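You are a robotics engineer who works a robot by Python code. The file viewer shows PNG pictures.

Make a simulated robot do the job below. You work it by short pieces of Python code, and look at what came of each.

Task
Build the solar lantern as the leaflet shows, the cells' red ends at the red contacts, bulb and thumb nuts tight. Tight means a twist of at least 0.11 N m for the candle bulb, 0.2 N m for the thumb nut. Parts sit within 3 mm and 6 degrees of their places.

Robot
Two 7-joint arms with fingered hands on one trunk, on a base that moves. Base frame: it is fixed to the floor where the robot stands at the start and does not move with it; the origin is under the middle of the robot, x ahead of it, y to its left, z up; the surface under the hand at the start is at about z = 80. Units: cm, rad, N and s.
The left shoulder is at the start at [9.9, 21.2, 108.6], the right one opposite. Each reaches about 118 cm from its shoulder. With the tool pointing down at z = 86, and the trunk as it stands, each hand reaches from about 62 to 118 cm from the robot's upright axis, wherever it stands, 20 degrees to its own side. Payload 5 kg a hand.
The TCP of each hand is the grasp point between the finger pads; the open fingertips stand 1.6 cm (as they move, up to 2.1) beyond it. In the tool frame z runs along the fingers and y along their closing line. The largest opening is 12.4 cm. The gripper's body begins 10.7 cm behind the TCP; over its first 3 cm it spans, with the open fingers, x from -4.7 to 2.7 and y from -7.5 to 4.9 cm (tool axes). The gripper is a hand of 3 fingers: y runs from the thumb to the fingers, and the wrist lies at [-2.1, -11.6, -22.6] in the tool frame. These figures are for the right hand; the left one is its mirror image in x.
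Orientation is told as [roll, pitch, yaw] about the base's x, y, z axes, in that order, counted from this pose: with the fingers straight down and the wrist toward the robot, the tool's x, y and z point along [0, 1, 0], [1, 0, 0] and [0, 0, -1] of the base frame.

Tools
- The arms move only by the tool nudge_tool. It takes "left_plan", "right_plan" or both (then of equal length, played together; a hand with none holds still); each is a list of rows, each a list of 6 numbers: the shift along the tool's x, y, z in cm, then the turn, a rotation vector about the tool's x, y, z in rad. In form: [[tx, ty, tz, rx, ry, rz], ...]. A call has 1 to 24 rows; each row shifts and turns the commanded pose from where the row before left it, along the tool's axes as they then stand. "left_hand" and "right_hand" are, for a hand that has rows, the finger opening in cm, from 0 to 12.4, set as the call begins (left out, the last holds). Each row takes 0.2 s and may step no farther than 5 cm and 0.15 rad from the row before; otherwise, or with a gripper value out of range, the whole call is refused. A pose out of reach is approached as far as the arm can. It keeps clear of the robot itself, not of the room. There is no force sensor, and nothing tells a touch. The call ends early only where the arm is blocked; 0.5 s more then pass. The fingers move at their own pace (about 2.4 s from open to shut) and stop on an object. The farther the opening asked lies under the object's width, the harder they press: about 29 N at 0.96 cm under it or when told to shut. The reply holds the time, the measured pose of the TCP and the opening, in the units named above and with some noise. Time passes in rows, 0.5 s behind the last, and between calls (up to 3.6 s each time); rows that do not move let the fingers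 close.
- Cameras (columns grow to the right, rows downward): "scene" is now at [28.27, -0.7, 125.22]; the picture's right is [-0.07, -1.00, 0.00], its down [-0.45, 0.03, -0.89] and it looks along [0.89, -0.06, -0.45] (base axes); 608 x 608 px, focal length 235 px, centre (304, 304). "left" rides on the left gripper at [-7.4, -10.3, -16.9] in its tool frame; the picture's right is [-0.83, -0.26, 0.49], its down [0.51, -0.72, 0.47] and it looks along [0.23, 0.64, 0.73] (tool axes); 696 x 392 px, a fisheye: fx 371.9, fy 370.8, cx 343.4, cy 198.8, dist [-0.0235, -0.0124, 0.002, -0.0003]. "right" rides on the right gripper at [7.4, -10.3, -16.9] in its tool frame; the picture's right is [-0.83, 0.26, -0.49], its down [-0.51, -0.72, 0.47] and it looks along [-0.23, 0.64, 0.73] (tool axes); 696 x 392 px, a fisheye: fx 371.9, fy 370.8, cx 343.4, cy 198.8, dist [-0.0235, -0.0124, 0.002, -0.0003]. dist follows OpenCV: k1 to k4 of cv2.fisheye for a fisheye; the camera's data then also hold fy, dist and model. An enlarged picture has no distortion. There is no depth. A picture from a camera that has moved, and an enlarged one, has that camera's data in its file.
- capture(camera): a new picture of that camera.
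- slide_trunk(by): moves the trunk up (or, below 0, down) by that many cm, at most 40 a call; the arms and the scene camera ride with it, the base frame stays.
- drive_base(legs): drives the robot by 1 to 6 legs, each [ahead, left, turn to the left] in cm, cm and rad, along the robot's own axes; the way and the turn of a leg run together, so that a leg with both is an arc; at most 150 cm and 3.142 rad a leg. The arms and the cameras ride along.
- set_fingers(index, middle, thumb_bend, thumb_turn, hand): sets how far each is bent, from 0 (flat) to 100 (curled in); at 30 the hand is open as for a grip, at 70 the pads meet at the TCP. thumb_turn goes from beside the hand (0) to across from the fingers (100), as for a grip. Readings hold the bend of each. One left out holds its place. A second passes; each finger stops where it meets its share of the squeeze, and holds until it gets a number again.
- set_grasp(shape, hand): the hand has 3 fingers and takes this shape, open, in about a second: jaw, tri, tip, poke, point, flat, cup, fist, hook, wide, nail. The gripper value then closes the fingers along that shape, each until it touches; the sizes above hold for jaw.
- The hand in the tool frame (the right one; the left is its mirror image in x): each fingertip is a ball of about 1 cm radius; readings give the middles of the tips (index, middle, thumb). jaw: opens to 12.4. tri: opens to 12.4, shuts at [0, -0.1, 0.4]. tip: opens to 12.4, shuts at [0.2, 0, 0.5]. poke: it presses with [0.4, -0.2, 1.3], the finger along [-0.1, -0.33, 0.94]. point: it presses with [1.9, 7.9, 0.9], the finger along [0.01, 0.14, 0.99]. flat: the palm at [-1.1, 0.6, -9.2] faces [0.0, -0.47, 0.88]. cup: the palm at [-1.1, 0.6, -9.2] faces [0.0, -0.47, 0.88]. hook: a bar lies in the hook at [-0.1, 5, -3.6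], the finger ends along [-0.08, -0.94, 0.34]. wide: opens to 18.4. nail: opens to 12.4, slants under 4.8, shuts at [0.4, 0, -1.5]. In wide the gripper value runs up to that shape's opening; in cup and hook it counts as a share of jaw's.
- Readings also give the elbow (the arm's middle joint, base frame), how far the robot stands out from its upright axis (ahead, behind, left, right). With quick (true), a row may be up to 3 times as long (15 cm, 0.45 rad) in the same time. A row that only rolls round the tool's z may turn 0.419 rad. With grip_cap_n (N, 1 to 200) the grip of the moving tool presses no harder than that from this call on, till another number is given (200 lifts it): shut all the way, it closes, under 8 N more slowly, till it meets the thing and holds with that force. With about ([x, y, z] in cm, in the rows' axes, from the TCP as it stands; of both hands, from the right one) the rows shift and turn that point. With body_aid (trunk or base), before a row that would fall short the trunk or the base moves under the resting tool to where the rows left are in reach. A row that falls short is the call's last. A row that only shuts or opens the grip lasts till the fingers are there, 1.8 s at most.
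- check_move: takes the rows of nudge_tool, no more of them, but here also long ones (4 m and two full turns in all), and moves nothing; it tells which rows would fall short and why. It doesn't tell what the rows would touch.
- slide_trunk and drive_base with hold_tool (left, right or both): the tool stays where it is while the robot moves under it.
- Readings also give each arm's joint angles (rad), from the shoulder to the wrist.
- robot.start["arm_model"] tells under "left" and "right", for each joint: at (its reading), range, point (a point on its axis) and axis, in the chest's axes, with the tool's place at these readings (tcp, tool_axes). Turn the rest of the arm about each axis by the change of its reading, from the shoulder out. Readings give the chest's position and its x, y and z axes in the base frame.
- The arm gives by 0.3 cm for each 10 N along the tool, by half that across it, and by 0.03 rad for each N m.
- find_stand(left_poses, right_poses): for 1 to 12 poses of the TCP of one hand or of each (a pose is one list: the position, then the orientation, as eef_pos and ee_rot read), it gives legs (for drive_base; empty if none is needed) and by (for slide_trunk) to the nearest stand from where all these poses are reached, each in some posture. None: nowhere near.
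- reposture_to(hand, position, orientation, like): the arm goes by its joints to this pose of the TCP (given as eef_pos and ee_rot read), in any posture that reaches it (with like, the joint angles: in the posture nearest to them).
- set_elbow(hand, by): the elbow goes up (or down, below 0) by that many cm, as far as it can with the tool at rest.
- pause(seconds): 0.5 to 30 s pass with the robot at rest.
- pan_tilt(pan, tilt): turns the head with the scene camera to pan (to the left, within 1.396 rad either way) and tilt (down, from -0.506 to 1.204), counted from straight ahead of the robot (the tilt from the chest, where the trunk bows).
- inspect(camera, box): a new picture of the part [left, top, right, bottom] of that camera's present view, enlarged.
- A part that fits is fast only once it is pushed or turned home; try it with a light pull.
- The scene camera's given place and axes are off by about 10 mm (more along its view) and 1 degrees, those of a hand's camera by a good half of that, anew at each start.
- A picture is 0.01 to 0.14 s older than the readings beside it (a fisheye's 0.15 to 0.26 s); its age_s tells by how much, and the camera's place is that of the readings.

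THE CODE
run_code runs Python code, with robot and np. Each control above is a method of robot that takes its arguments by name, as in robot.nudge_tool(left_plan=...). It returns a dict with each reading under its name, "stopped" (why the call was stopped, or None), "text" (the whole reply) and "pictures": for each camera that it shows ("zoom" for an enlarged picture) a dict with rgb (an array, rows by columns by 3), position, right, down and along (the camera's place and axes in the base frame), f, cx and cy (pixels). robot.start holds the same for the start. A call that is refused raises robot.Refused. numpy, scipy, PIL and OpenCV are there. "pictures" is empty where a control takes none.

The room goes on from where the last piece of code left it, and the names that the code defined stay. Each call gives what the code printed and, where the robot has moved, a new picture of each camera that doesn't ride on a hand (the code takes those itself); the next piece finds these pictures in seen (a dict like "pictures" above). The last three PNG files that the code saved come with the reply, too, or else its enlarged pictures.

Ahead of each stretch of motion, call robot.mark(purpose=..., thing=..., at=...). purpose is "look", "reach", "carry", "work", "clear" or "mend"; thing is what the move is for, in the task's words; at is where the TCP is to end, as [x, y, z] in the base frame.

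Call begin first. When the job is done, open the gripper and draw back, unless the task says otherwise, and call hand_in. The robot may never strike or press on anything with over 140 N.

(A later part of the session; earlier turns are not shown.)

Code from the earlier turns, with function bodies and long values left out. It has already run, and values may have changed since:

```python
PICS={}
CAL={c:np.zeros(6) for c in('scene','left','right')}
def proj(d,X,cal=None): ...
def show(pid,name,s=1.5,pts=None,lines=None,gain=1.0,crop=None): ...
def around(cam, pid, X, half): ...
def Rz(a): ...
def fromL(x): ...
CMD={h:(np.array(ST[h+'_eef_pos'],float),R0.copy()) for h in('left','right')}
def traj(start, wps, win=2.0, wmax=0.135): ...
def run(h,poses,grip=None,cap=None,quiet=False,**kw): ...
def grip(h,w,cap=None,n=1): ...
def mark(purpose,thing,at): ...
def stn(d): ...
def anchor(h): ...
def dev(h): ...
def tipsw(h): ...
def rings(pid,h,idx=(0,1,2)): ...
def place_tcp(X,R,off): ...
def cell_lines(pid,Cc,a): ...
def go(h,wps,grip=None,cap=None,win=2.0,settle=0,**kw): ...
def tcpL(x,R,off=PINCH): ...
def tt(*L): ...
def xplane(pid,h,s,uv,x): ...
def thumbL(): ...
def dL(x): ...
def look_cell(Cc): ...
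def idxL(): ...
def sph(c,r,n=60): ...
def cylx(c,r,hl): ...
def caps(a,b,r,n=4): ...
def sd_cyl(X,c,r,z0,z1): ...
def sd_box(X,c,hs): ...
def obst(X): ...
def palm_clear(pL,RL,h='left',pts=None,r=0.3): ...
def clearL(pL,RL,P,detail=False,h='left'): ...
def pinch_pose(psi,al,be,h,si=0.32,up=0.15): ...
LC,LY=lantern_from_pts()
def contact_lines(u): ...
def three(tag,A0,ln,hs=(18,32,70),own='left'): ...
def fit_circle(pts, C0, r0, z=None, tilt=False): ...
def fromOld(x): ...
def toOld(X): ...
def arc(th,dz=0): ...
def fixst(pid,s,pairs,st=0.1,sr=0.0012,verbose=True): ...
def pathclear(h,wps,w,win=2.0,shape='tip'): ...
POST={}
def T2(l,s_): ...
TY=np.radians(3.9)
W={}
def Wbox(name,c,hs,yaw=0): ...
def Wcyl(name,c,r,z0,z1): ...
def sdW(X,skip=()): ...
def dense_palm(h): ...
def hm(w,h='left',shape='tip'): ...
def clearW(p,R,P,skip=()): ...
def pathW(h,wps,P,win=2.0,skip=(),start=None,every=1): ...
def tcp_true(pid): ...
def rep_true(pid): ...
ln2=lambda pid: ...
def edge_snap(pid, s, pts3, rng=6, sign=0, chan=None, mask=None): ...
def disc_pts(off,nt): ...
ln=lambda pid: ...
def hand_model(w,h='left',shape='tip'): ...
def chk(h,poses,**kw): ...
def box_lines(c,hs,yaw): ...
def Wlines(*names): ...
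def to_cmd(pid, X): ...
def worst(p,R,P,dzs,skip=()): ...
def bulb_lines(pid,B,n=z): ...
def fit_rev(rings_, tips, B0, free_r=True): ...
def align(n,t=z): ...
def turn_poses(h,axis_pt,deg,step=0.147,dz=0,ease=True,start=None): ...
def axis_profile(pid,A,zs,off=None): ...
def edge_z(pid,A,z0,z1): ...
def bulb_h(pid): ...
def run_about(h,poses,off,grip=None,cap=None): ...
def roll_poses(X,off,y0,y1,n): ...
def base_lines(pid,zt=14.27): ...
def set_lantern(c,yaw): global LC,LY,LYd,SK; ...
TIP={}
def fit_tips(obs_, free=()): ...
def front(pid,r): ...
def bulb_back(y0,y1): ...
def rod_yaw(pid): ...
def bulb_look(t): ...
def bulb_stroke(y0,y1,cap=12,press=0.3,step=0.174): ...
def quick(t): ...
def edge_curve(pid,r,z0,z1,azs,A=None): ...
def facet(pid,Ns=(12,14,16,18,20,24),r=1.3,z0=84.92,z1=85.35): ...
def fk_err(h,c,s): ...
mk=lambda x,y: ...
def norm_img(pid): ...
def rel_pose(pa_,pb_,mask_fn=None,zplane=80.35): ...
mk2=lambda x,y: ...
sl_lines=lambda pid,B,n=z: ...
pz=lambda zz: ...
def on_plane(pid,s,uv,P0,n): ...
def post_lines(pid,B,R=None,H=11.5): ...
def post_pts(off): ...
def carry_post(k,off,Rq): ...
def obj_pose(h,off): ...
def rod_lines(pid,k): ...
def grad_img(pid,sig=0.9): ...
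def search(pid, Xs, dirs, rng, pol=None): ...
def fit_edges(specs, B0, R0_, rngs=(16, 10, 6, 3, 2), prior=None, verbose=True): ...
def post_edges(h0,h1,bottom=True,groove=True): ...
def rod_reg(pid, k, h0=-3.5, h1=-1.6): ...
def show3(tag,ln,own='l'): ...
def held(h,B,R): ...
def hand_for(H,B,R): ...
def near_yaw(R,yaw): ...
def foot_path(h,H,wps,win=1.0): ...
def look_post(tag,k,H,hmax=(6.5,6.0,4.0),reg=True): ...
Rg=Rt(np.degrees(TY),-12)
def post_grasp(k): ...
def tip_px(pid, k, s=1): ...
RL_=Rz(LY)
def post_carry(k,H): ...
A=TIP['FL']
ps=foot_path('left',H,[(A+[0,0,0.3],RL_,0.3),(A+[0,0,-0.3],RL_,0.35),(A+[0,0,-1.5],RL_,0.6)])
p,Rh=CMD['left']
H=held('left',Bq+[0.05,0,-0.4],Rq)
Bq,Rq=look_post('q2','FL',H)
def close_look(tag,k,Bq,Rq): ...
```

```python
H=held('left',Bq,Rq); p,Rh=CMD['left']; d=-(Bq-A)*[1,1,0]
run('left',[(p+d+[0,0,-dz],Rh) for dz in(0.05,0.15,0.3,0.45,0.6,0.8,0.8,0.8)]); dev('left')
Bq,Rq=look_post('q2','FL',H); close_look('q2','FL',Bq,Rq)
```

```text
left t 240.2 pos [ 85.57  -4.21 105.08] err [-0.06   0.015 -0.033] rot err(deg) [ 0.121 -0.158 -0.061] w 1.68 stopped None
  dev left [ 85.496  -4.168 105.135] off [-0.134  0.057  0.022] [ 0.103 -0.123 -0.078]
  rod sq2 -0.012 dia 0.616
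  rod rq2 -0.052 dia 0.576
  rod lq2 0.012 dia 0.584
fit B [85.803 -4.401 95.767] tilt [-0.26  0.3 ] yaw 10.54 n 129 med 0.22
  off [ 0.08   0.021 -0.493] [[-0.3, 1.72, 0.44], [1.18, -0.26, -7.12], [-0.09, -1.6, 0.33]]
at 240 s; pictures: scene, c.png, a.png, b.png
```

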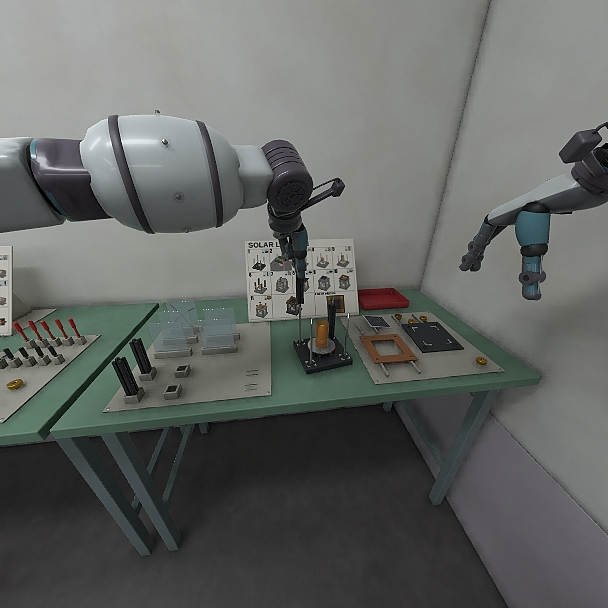

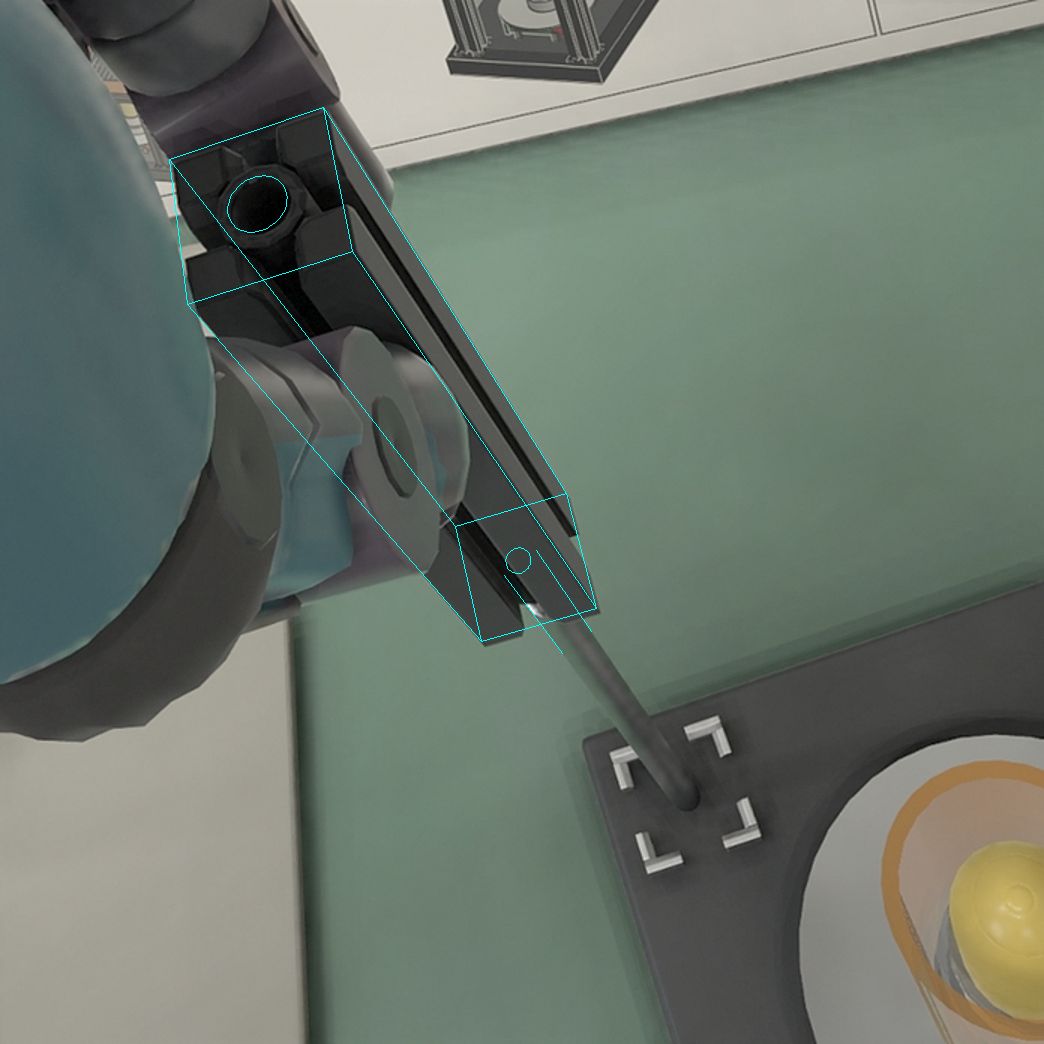

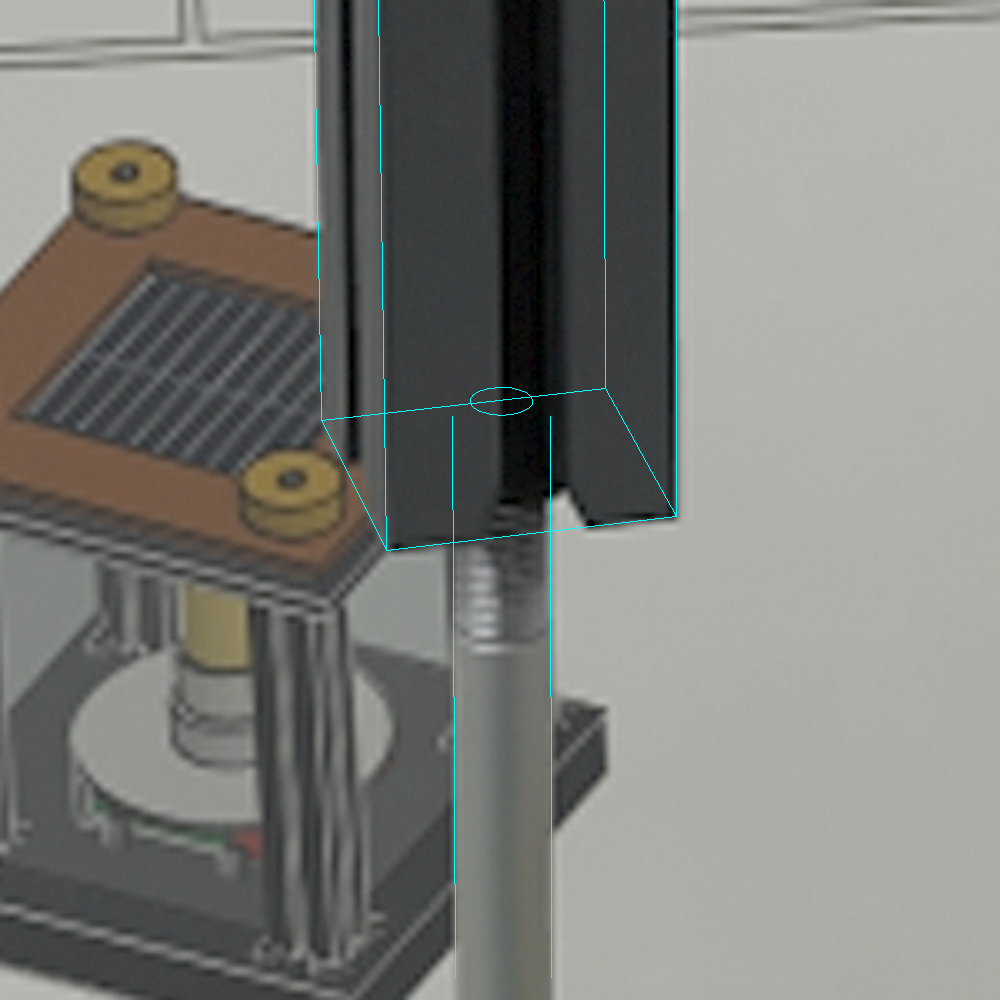

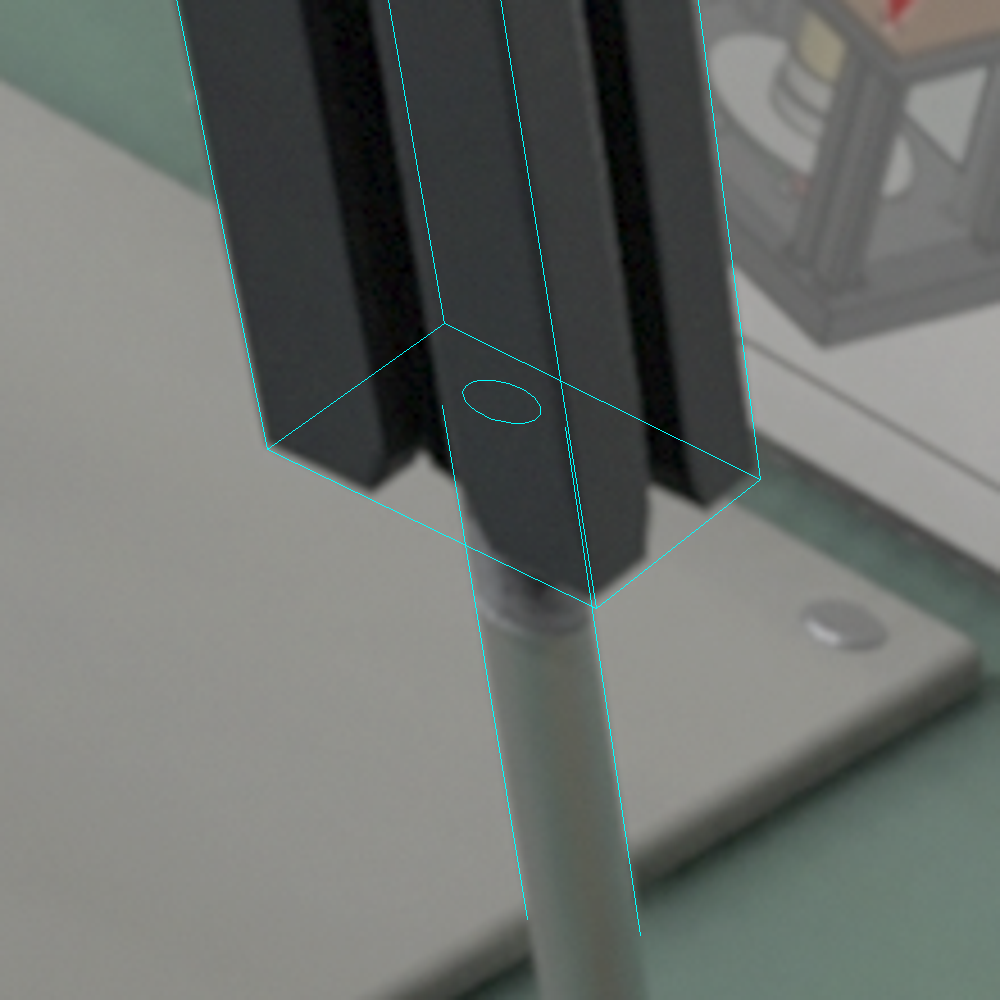

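```python
H=held('left',Bq+[-0.04,0,0],Rz(np.radians(11.5)))
Bf=A*[1,1,0]+[0,0,82.0]
pe,Re=hand_for(H,Bf,RL_); print(pe,worst(pe,Re,hm(1.7),[0,1,2,3]),worst(pe,Re,hm(3.0),[0,1,2,3]))
mark('carry','second post down far left rod',pe)
ps=foot_path('left',H,[(Bf+[0,0,12.0],RL_,0.9),(Bf+[0,0,2.0],RL_,2.0),(Bf+[0,0,0.6],RL_,1.0),(Bf+[0,0,-0.15],RL_,0.45)])
print(len(ps)); run('left',ps+[ps[-1]]*2); dev('left')
three('p1',Bf+[0,0,1],lambda pid:post_lines(pid,Bf,RL_),hs=(20,36,70))
```

```text
[85.583 -4.252 91.345] [('itip', (0.5, 'rodFL')), ('ttip', (0.57, 'rodFL')), ('tdist', (0.65, 'rodFL'))] [('mid', (0.86, 'rodFL')), ('itip', (1.14, 'rodFL')), ('ttip', (1.22, 'rodFL'))]
12
left t 243.1 pos [85.49 -4.18 91.37] err [-0.093  0.072  0.175] rot err(deg) [-0.    -0.136 -0.006] w 1.65 stopped None
  dev left [85.5   -4.284 91.322] off [-0.084 -0.033  0.127] [ 0.015 -0.113  0.007]
at 243 s; pictures: scene, a.png, b.png, c.png
```

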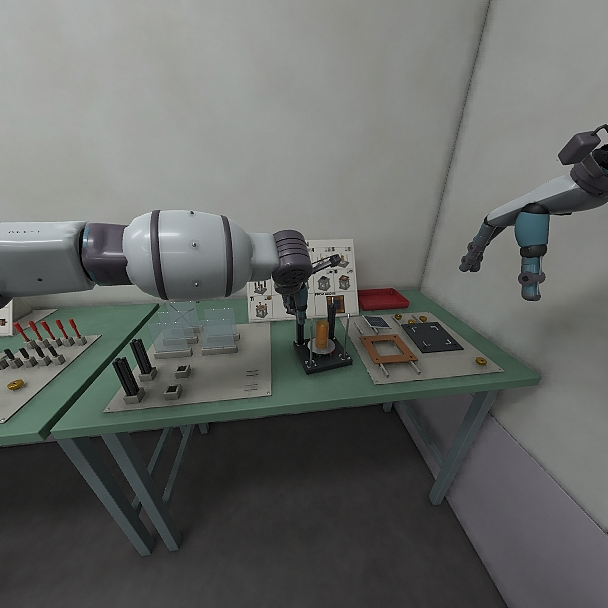

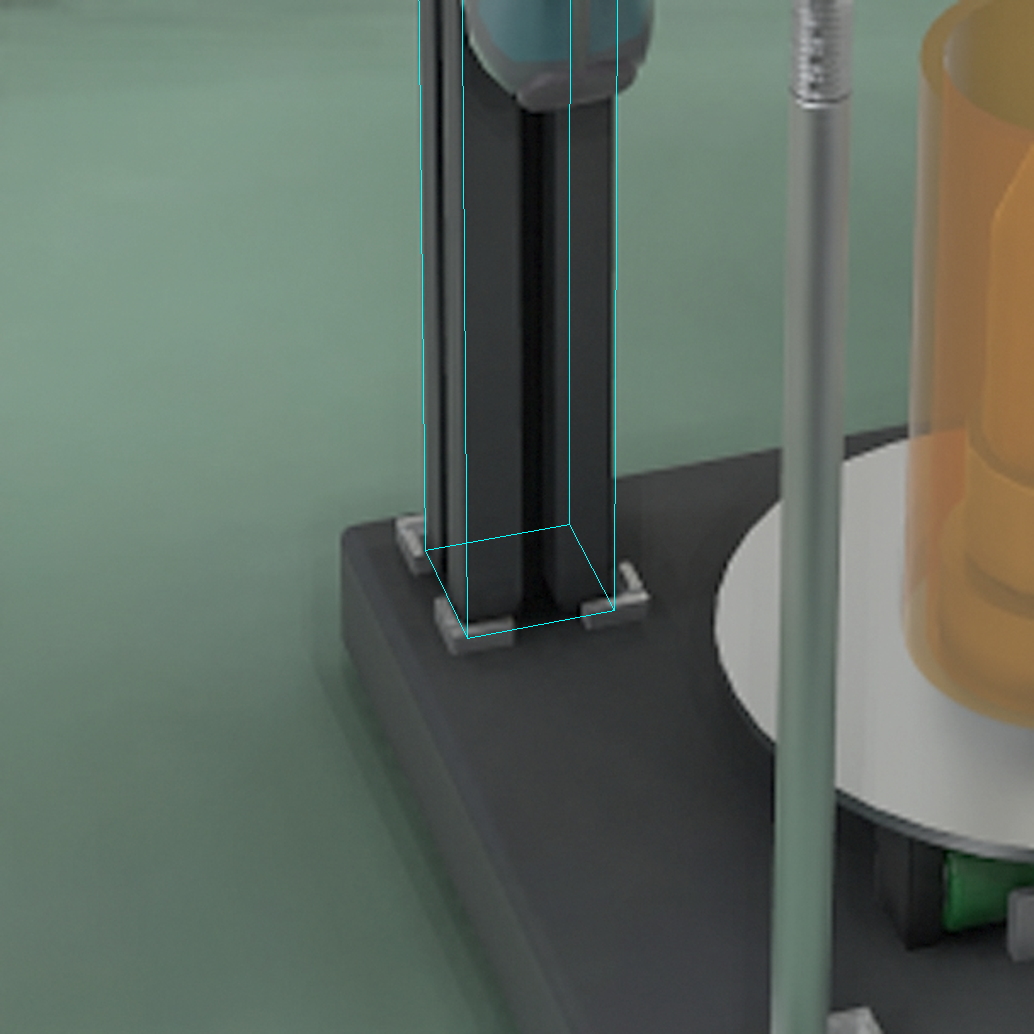

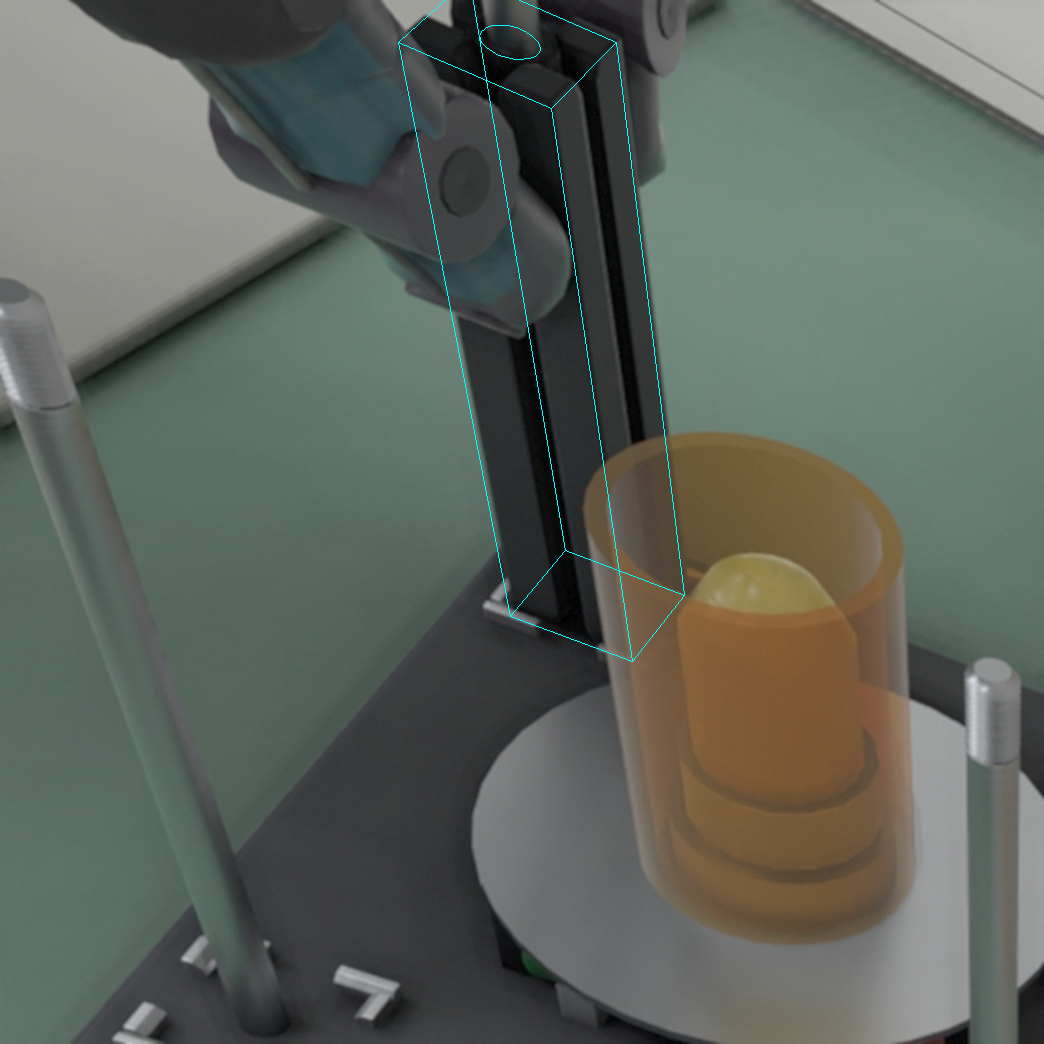

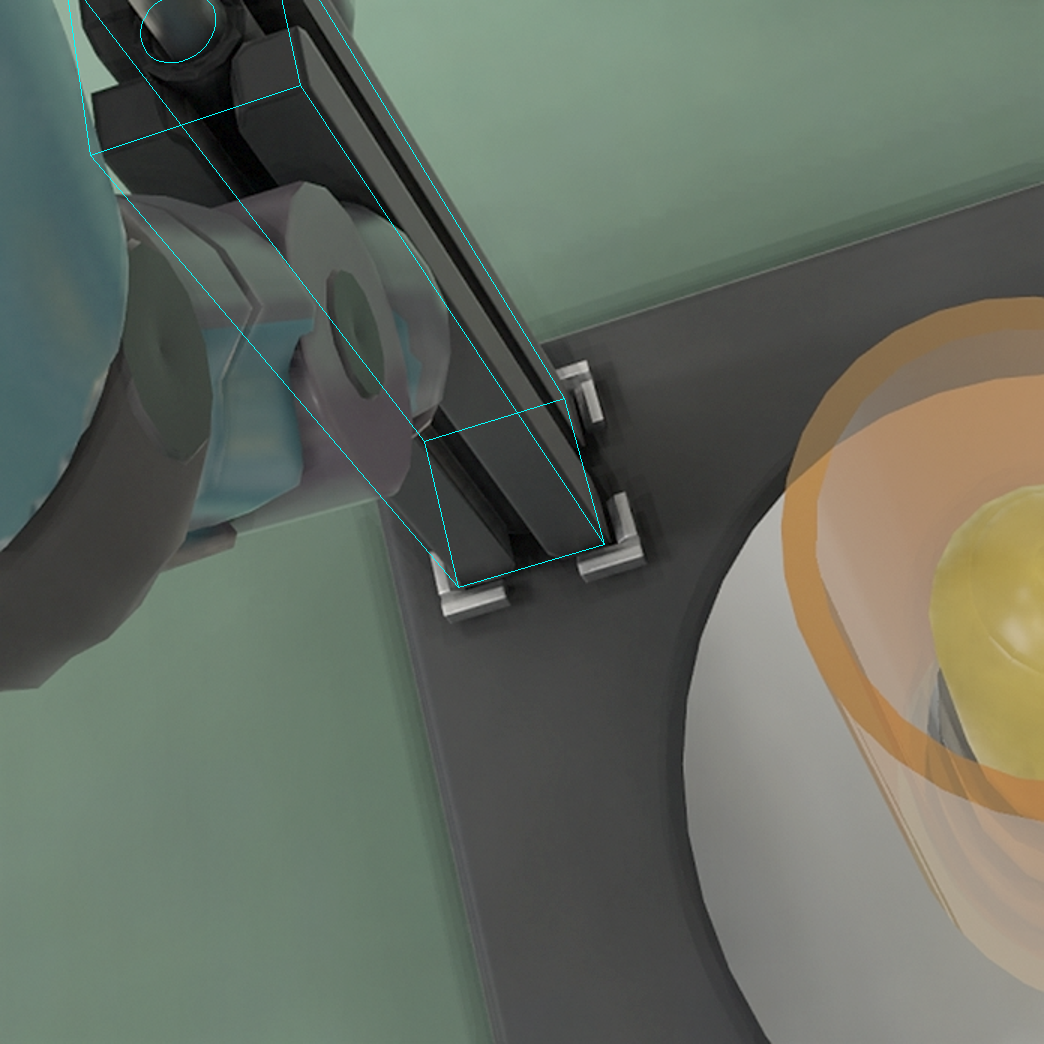

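```python
Wbox('pFL',[*TIP['FL'][:2],87.75],[0.9,0.9,5.75],LY)
def to_next_post(k):
    p,Rh=CMD['left']; g=post_grasp(k); d=(g-p)*[1,1,0]; d/=np.linalg.norm(d)
    wps=[(p+[0,0,2.5],None,1.8),(p*[1,1,0]+[0,0,98.6],None,3.5),(p*[1,1,0]+d*5+[0,0,100.5],None,4.5),(g-d*5+[0,0,7.5],Rg,4.7),(g+[0,0,4.0],None,3.5),(g+[0,0,1.0],None,2.0),(g,None,1.0)]
    ps=traj(CMD['left'],wps); P=hm(3.6); print(len(ps),[min(v[0] for v in clearW(p_,R,P).values()) for p_,R in ps]); return ps,g
ps,g=to_next_post('FL')
B0=np.array([*POST['FL'][:2],80.46]); around('scene','sg2',B0+[0,0,8],30)
fit_edges([('sg2',post_edges(2.5,11,bottom=False))],B0,Rz(TY),rngs=(6,3,2)); print(B0)
show('sg2','a.png',s=1.7,gain=1.4,lines=post_lines('sg2',B0))
```

```text
17 [0.84, 0.84, 1.44, 2.31, 5.23, 9.2, 8.29, 6.45, 6.28, 6.23, 6.25, 5.3, 2.79, 1.3, 0.77, 0.77, 0.77]
fit B [75.618 35.638 80.458] tilt [-0.14 -0.09] yaw 4.59 n 44 med 0.12
[75.579 35.618 80.46 ]
at 243 s; pictures: a.png
```

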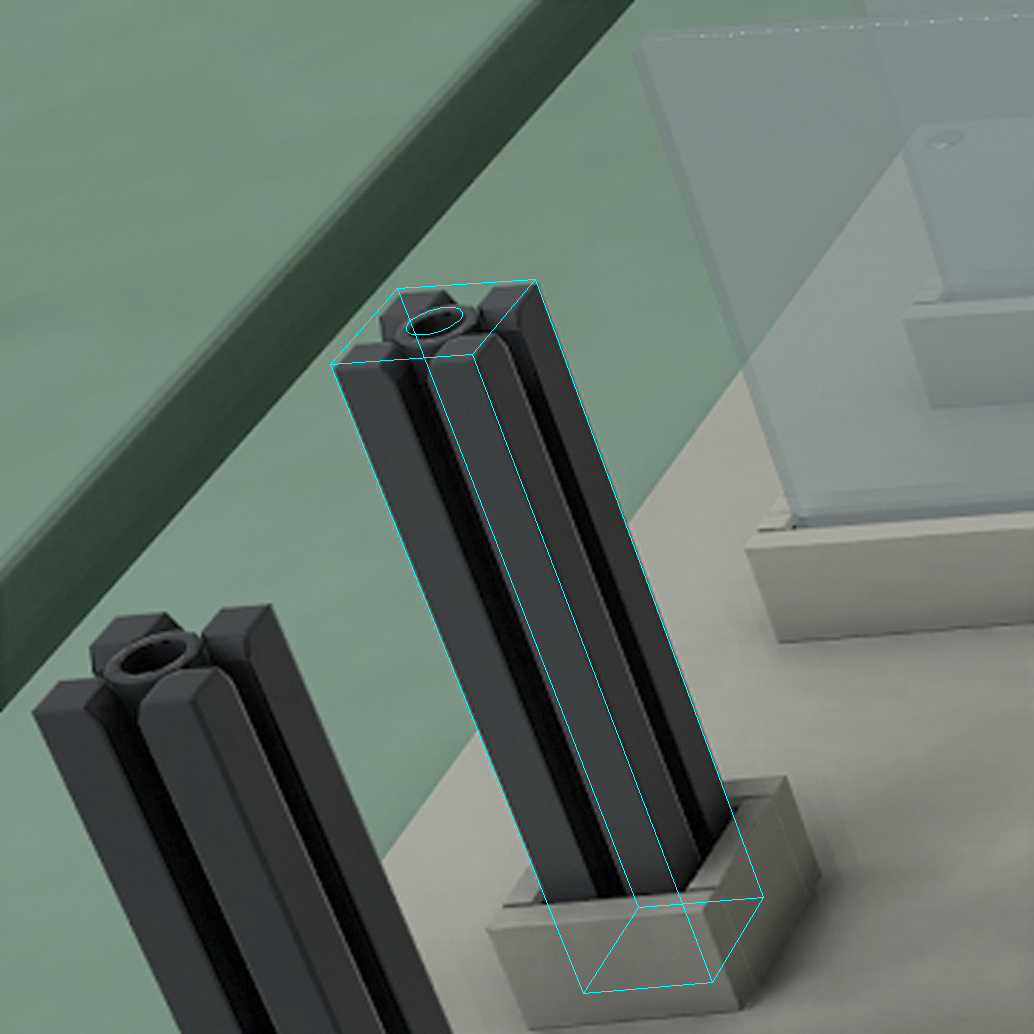

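```python
mark('clear','second post',CMD['left'][0]+[0,0,8])
run('left',[CMD['left']]+ps[:4],grip=3.6,quiet=True) if False else None
run('left',[CMD['left']],grip=3.6,quiet=True)
mark('reach','third post',g)
run('left',ps)
grip('left',0,cap=16,n=1)
around('left','lg2',B0+[0,0,8],130); show('lg2','c.png',s=1.5,gain=1.4,lines=post_lines('lg2',B0))
around('scene','sL',fromL([0,0,7]),42); show('sL','a.png',s=1.7,gain=1.4,lines=base_lines('sL'))
around('right','rL',fromL([0,0,7]),75); show('rL','b.png',s=1.5,gain=1.4,lines=base_lines('rL'))
```

```text
left t 248.5 pos [75.58 35.93 90.99] err [-0.052  0.2    0.031] rot err(deg) [-0.016 -0.231 -0.004] w 3.95 stopped None
left t 250.6 pos [75.58 35.91 90.99] err [-0.052  0.18   0.031] rot err(deg) [-0.016 -0.231 -0.004] w 1.47 stopped None
  tips [[-0.35, 1.37, 0.47], [1.21, -0.39, -6.36], [0.0, -1.83, 0.29]] bend [67.0, 96.0, 64.0, 100.0]
at 251 s; pictures: scene, c.png, a.png, b.png
```

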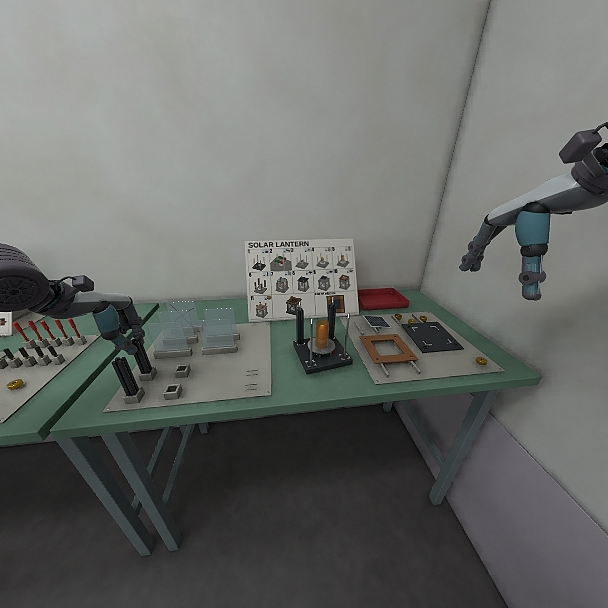

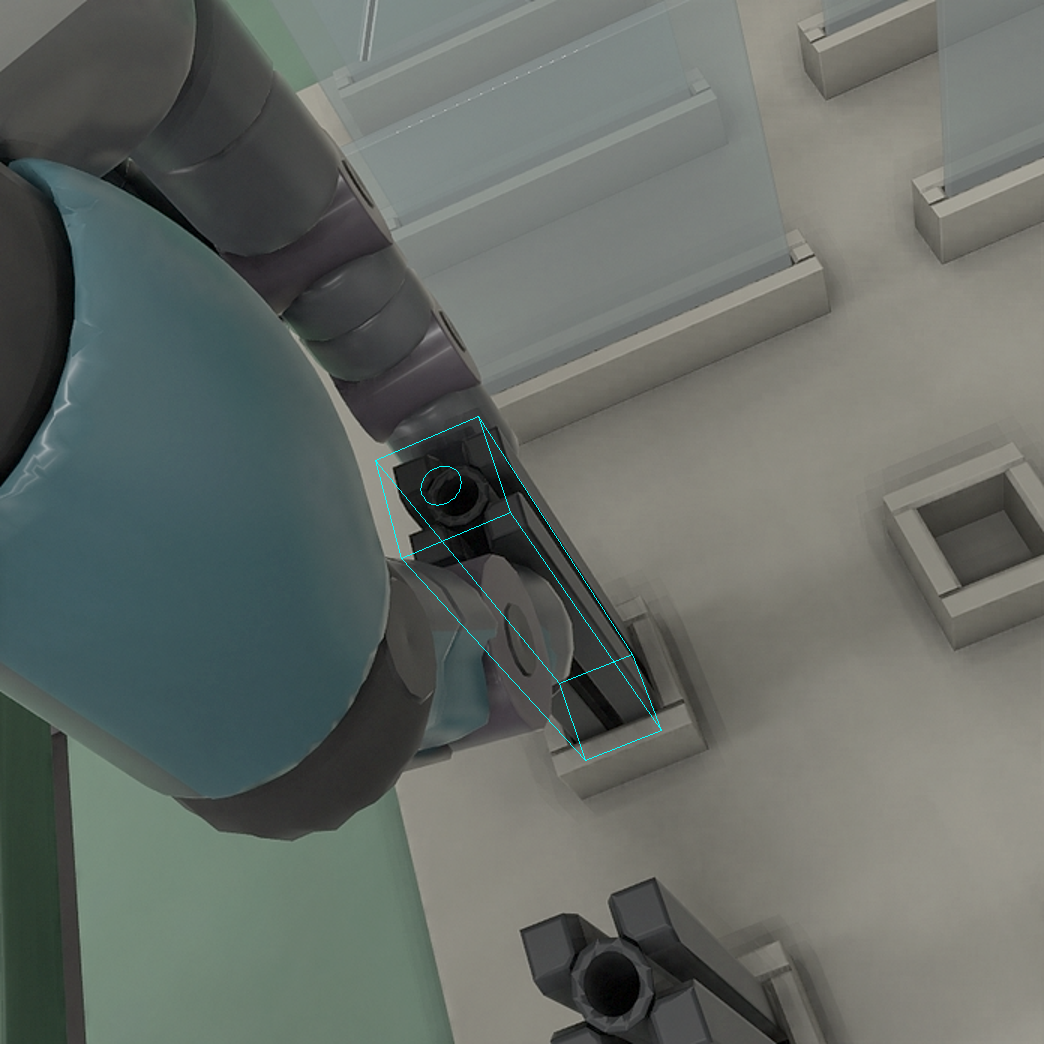

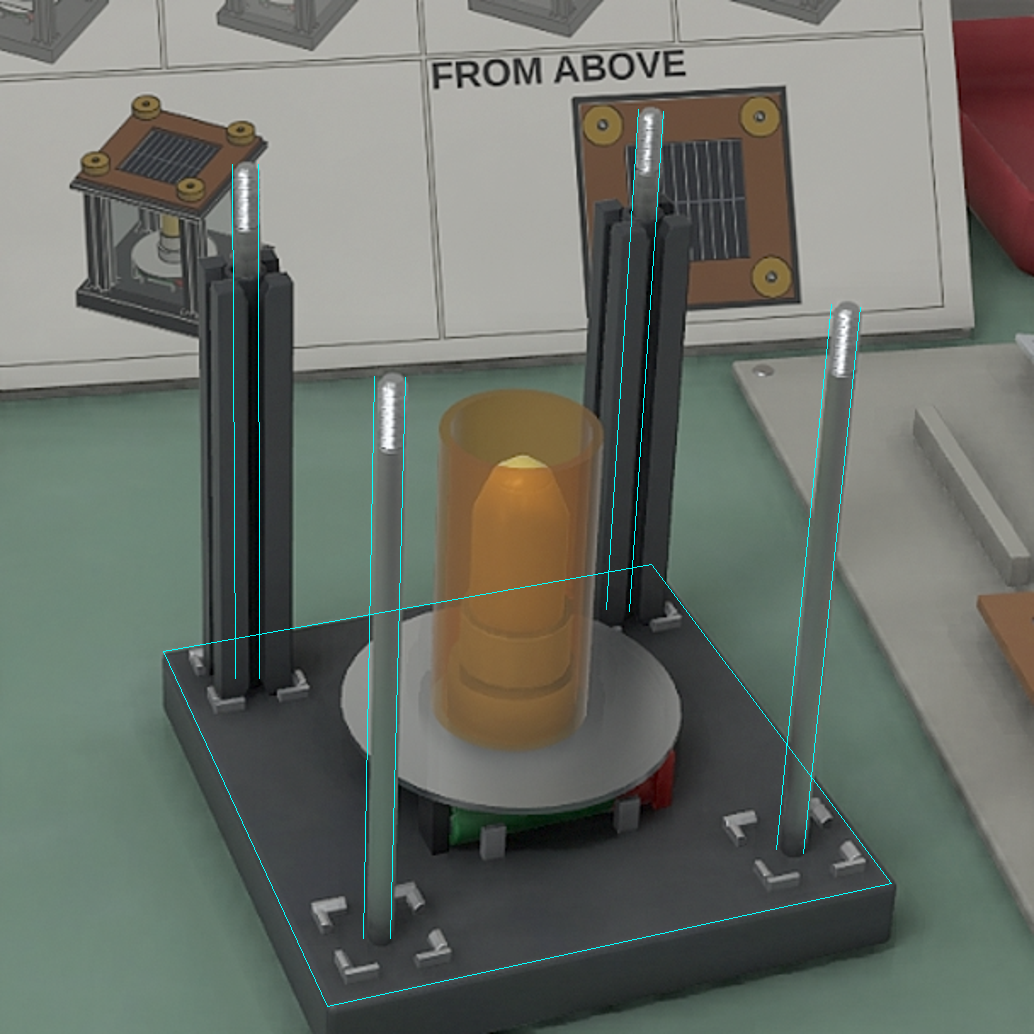

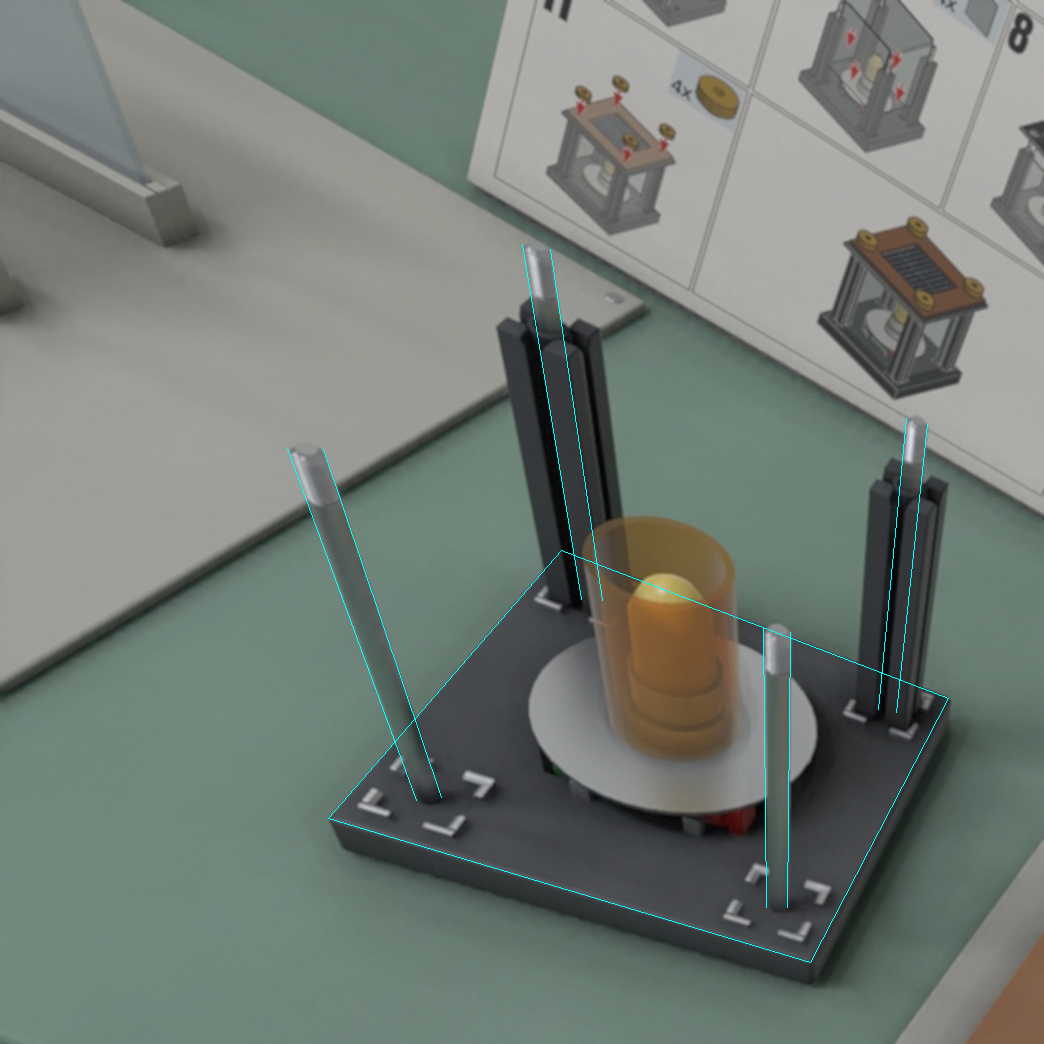

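```python
W.pop('postFL')
H=held('left',B0+[-0.15,-0.05,0],Rz(TY-2.0*np.pi/180))
ps=post_carry('NR',H); A=TIP['NR']
mark('carry','third post to near right rod',ps[-1][0])
run('left',ps+[ps[-1]]*3)
Bq,Rq=look_post('q3','NR',H); close_look('q3','NR',Bq,Rq)
```

```text
20 [2.09, 2.59, 3.67, 5.05, 5.06, 5.61, 8.23, 9.53, 9.71, 9.74, 10.01, 11.79, 8.46, 4.31, 2.22, 3.74, 2.15, 1.35, 0.73, 0.51]
left t 255.4 pos [ 78.45 -16.14 107.28] err [-0.098  0.17  -0.029] rot err(deg) [-0.276 -0.196 -0.149] w 1.4 stopped None
  rod sq3 -0.032 dia 0.584
  rod rq3 -0.068 dia 0.584
  rod lq3 0.016 dia 0.608
fit B [ 78.375 -16.612  96.891] tilt [-0.15  0.12] yaw 14.35 n 122 med 0.27
  off [-0.007 -0.101  0.631] [[-0.35, 1.37, 0.47], [1.24, -0.24, -7.15], [-0.12, -1.92, 0.38]]
at 255 s; pictures: scene, c.png, a.png, b.png
```

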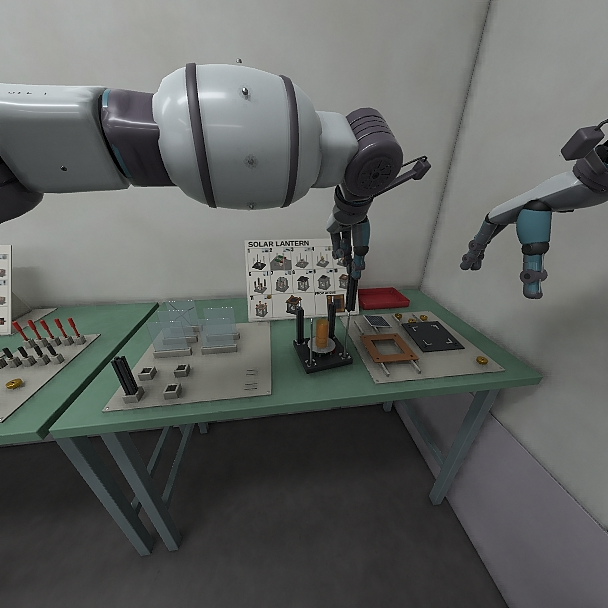

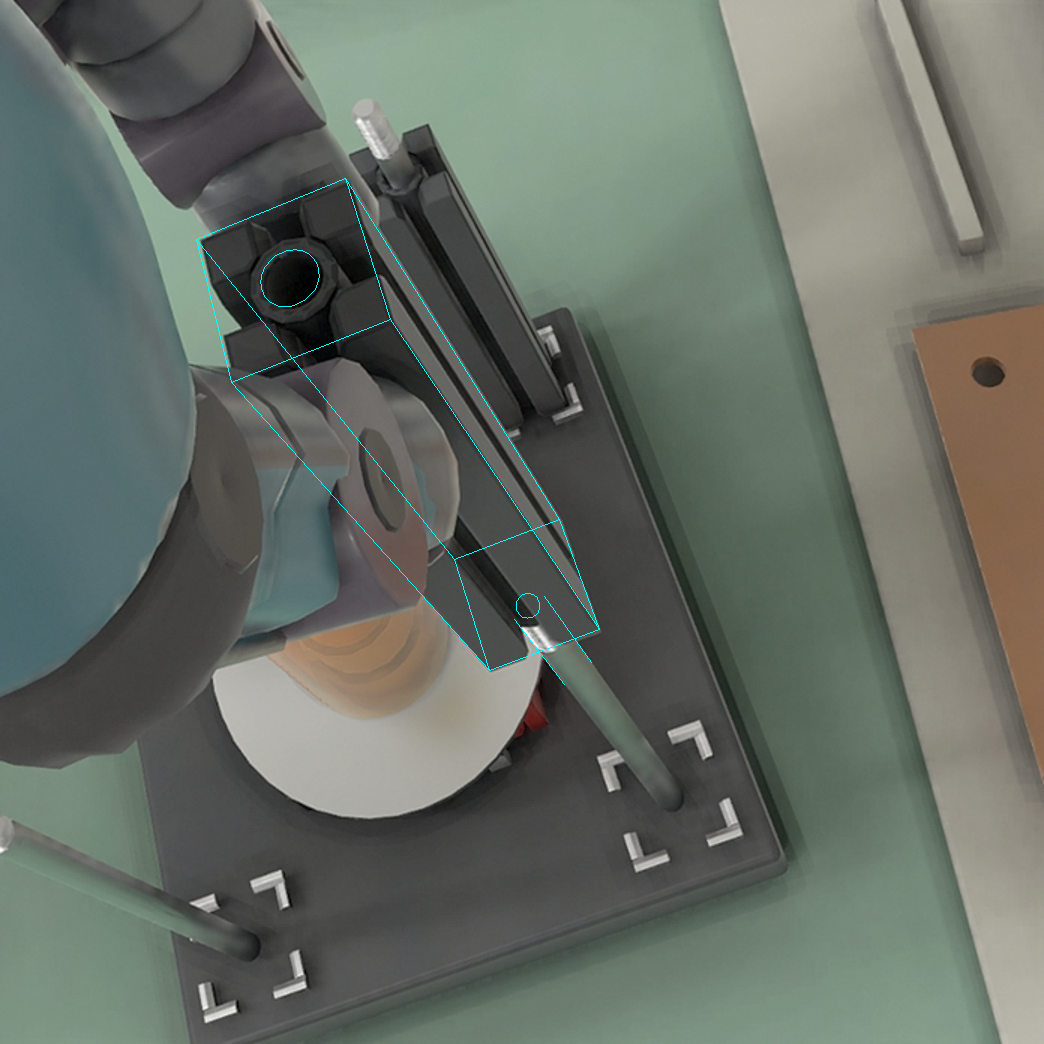

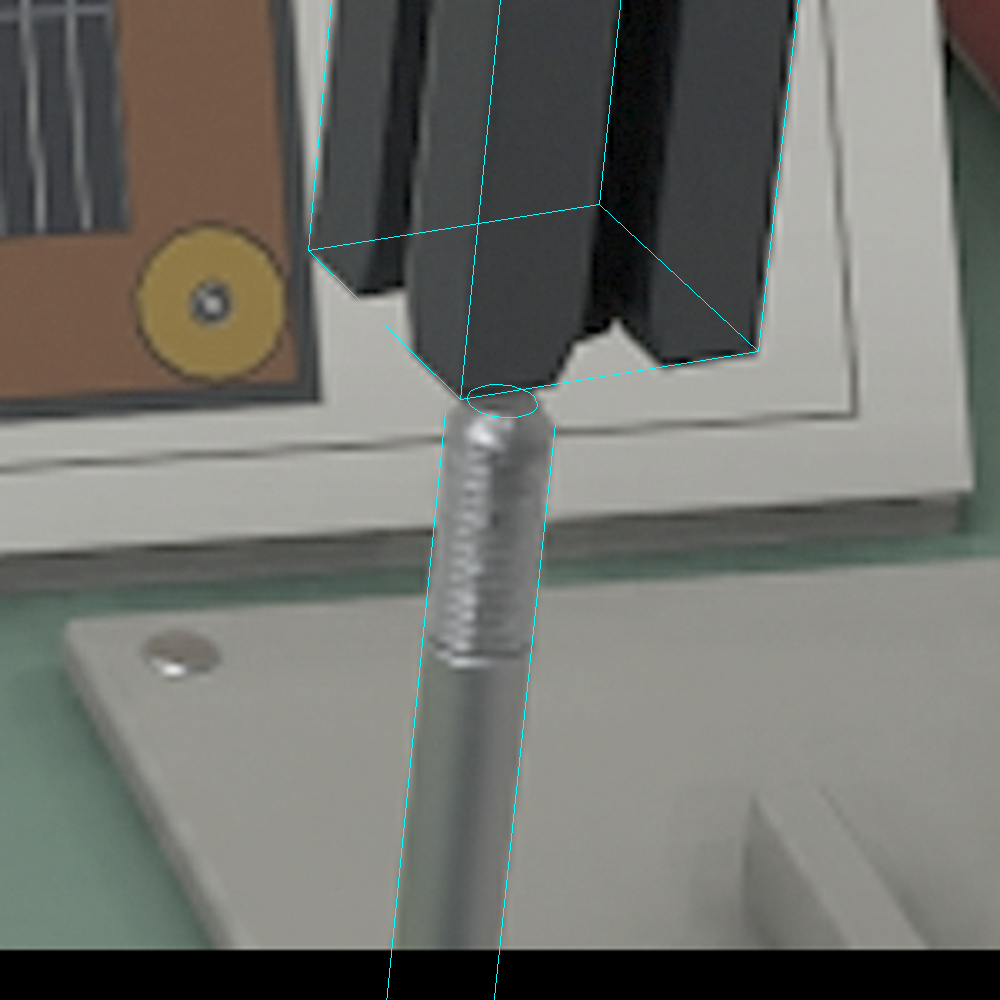

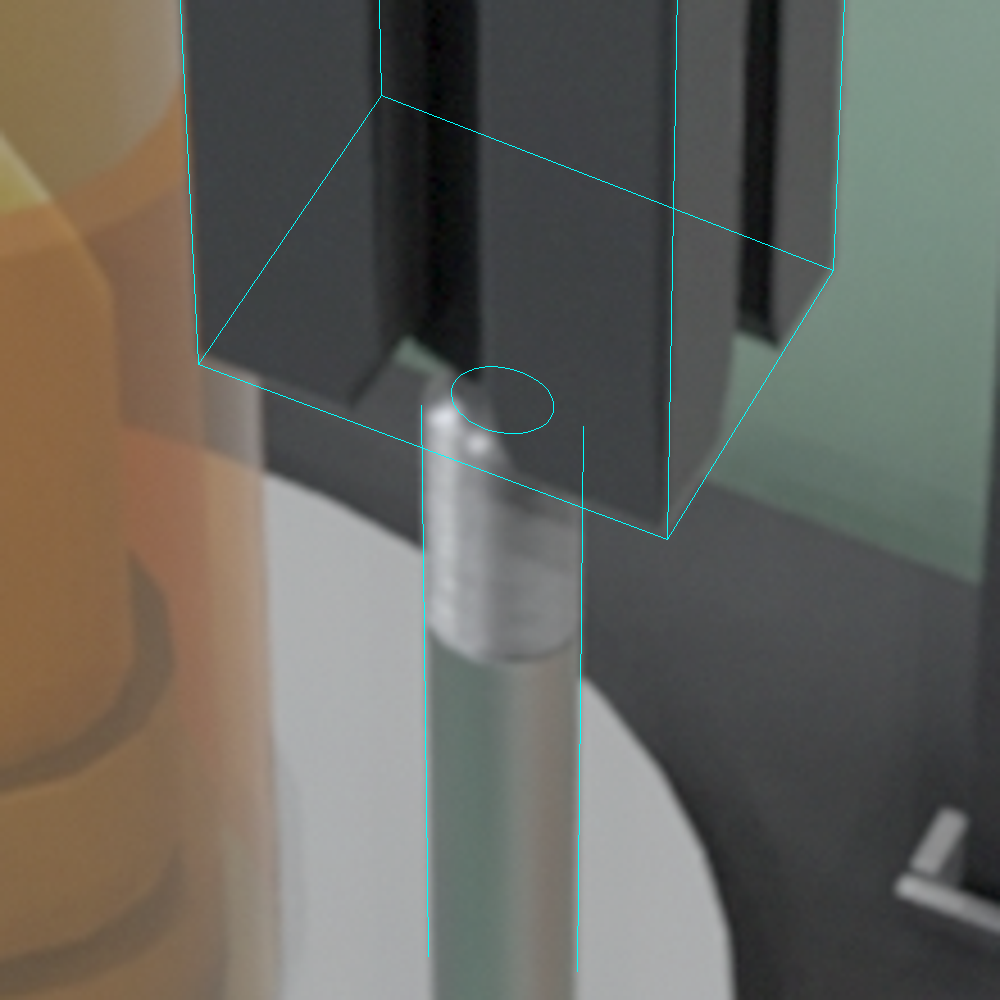

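```python
def thread_and_seat(k,tag,Bq,Rq,bias=(0.03,0,0),name='post'):
    global H
    A=TIP[k]; H=held('left',Bq,Rq); p,Rh=CMD['left']; d=(A+bias-Bq)*[1,1,0]; h=Bq[2]-A[2]
    run('left',[(p+d+[0,0,-dz],Rh) for dz in(h-0.4,h-0.2,h-0.02,h+0.17,h+0.4,h+0.55,h+0.55)]); e,_=dev('left')
    B2,R2=look_post(tag,k,H); off=B2-A
    if e[2]>0.16 or off[2]>-0.35 or np.linalg.norm(off[:2])>0.15:
        close_look(tag,k,B2,R2); print('NOT ON'); return False,B2,R2
    y=np.arctan2(R2[1,0],R2[0,0]); t=align(R2[:,2])
    H=held('left',np.r_[A[:2]+0.5*off[:2],B2[2]],R2); Bf=A*[1,1,0]+[0,0,82.0]; pe,Re=hand_for(H,Bf,RL_)
    mark('carry',name+' down the rod',pe)
    ps=foot_path('left',H,[(Bf+[0,0,12.0],RL_,0.9),(Bf+[0,0,2.0],RL_,2.0),(Bf+[0,0,0.6],RL_,1.0),(Bf+[0,0,-0.15],RL_,0.45)])
    run('left',ps+[ps[-1]]*1); dev('left')
    three('p1',Bf+[0,0,1],lambda pid:post_lines(pid,Bf,RL_),hs=(20,36,70)); return True,B2,R2
ok,Bq,Rq=thread_and_seat('NR','q3',Bq,Rq,name='third post')
```

```text
left t 257.0 pos [ 78.54 -16.07 106.  ] err [-0.045  0.139 -0.128] rot err(deg) [-0.276 -0.196 -0.149] w 1.4 stopped None
  dev left [ 78.465 -15.985 106.033] off [-0.12   0.224 -0.095] [-0.155 -0.207 -0.077]
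  rod sq3 -0.036 dia 0.584
  rod rq3 -0.064 dia 0.576
  rod lq3 0.072 dia 0.608
fit B [ 78.403 -16.467  95.643] tilt [-0.07  0.12] yaw 14.58 n 122 med 0.46
  off [ 0.02   0.043 -0.617] [[-0.35, 1.37, 0.47], [1.24, -0.24, -7.15], [-0.12, -1.92, 0.38]]
left t 259.5 pos [ 78.51 -16.14  92.43] err [-0.081  0.116  0.095] rot err(deg) [-0.207 -0.324 -0.222] w 1.4 stopped None
  dev left [ 78.493 -16.252  92.418] off [-0.098  0.005  0.084] [-0.221 -0.387 -0.161]
at 260 s; pictures: scene, a.png, b.png, c.png
```

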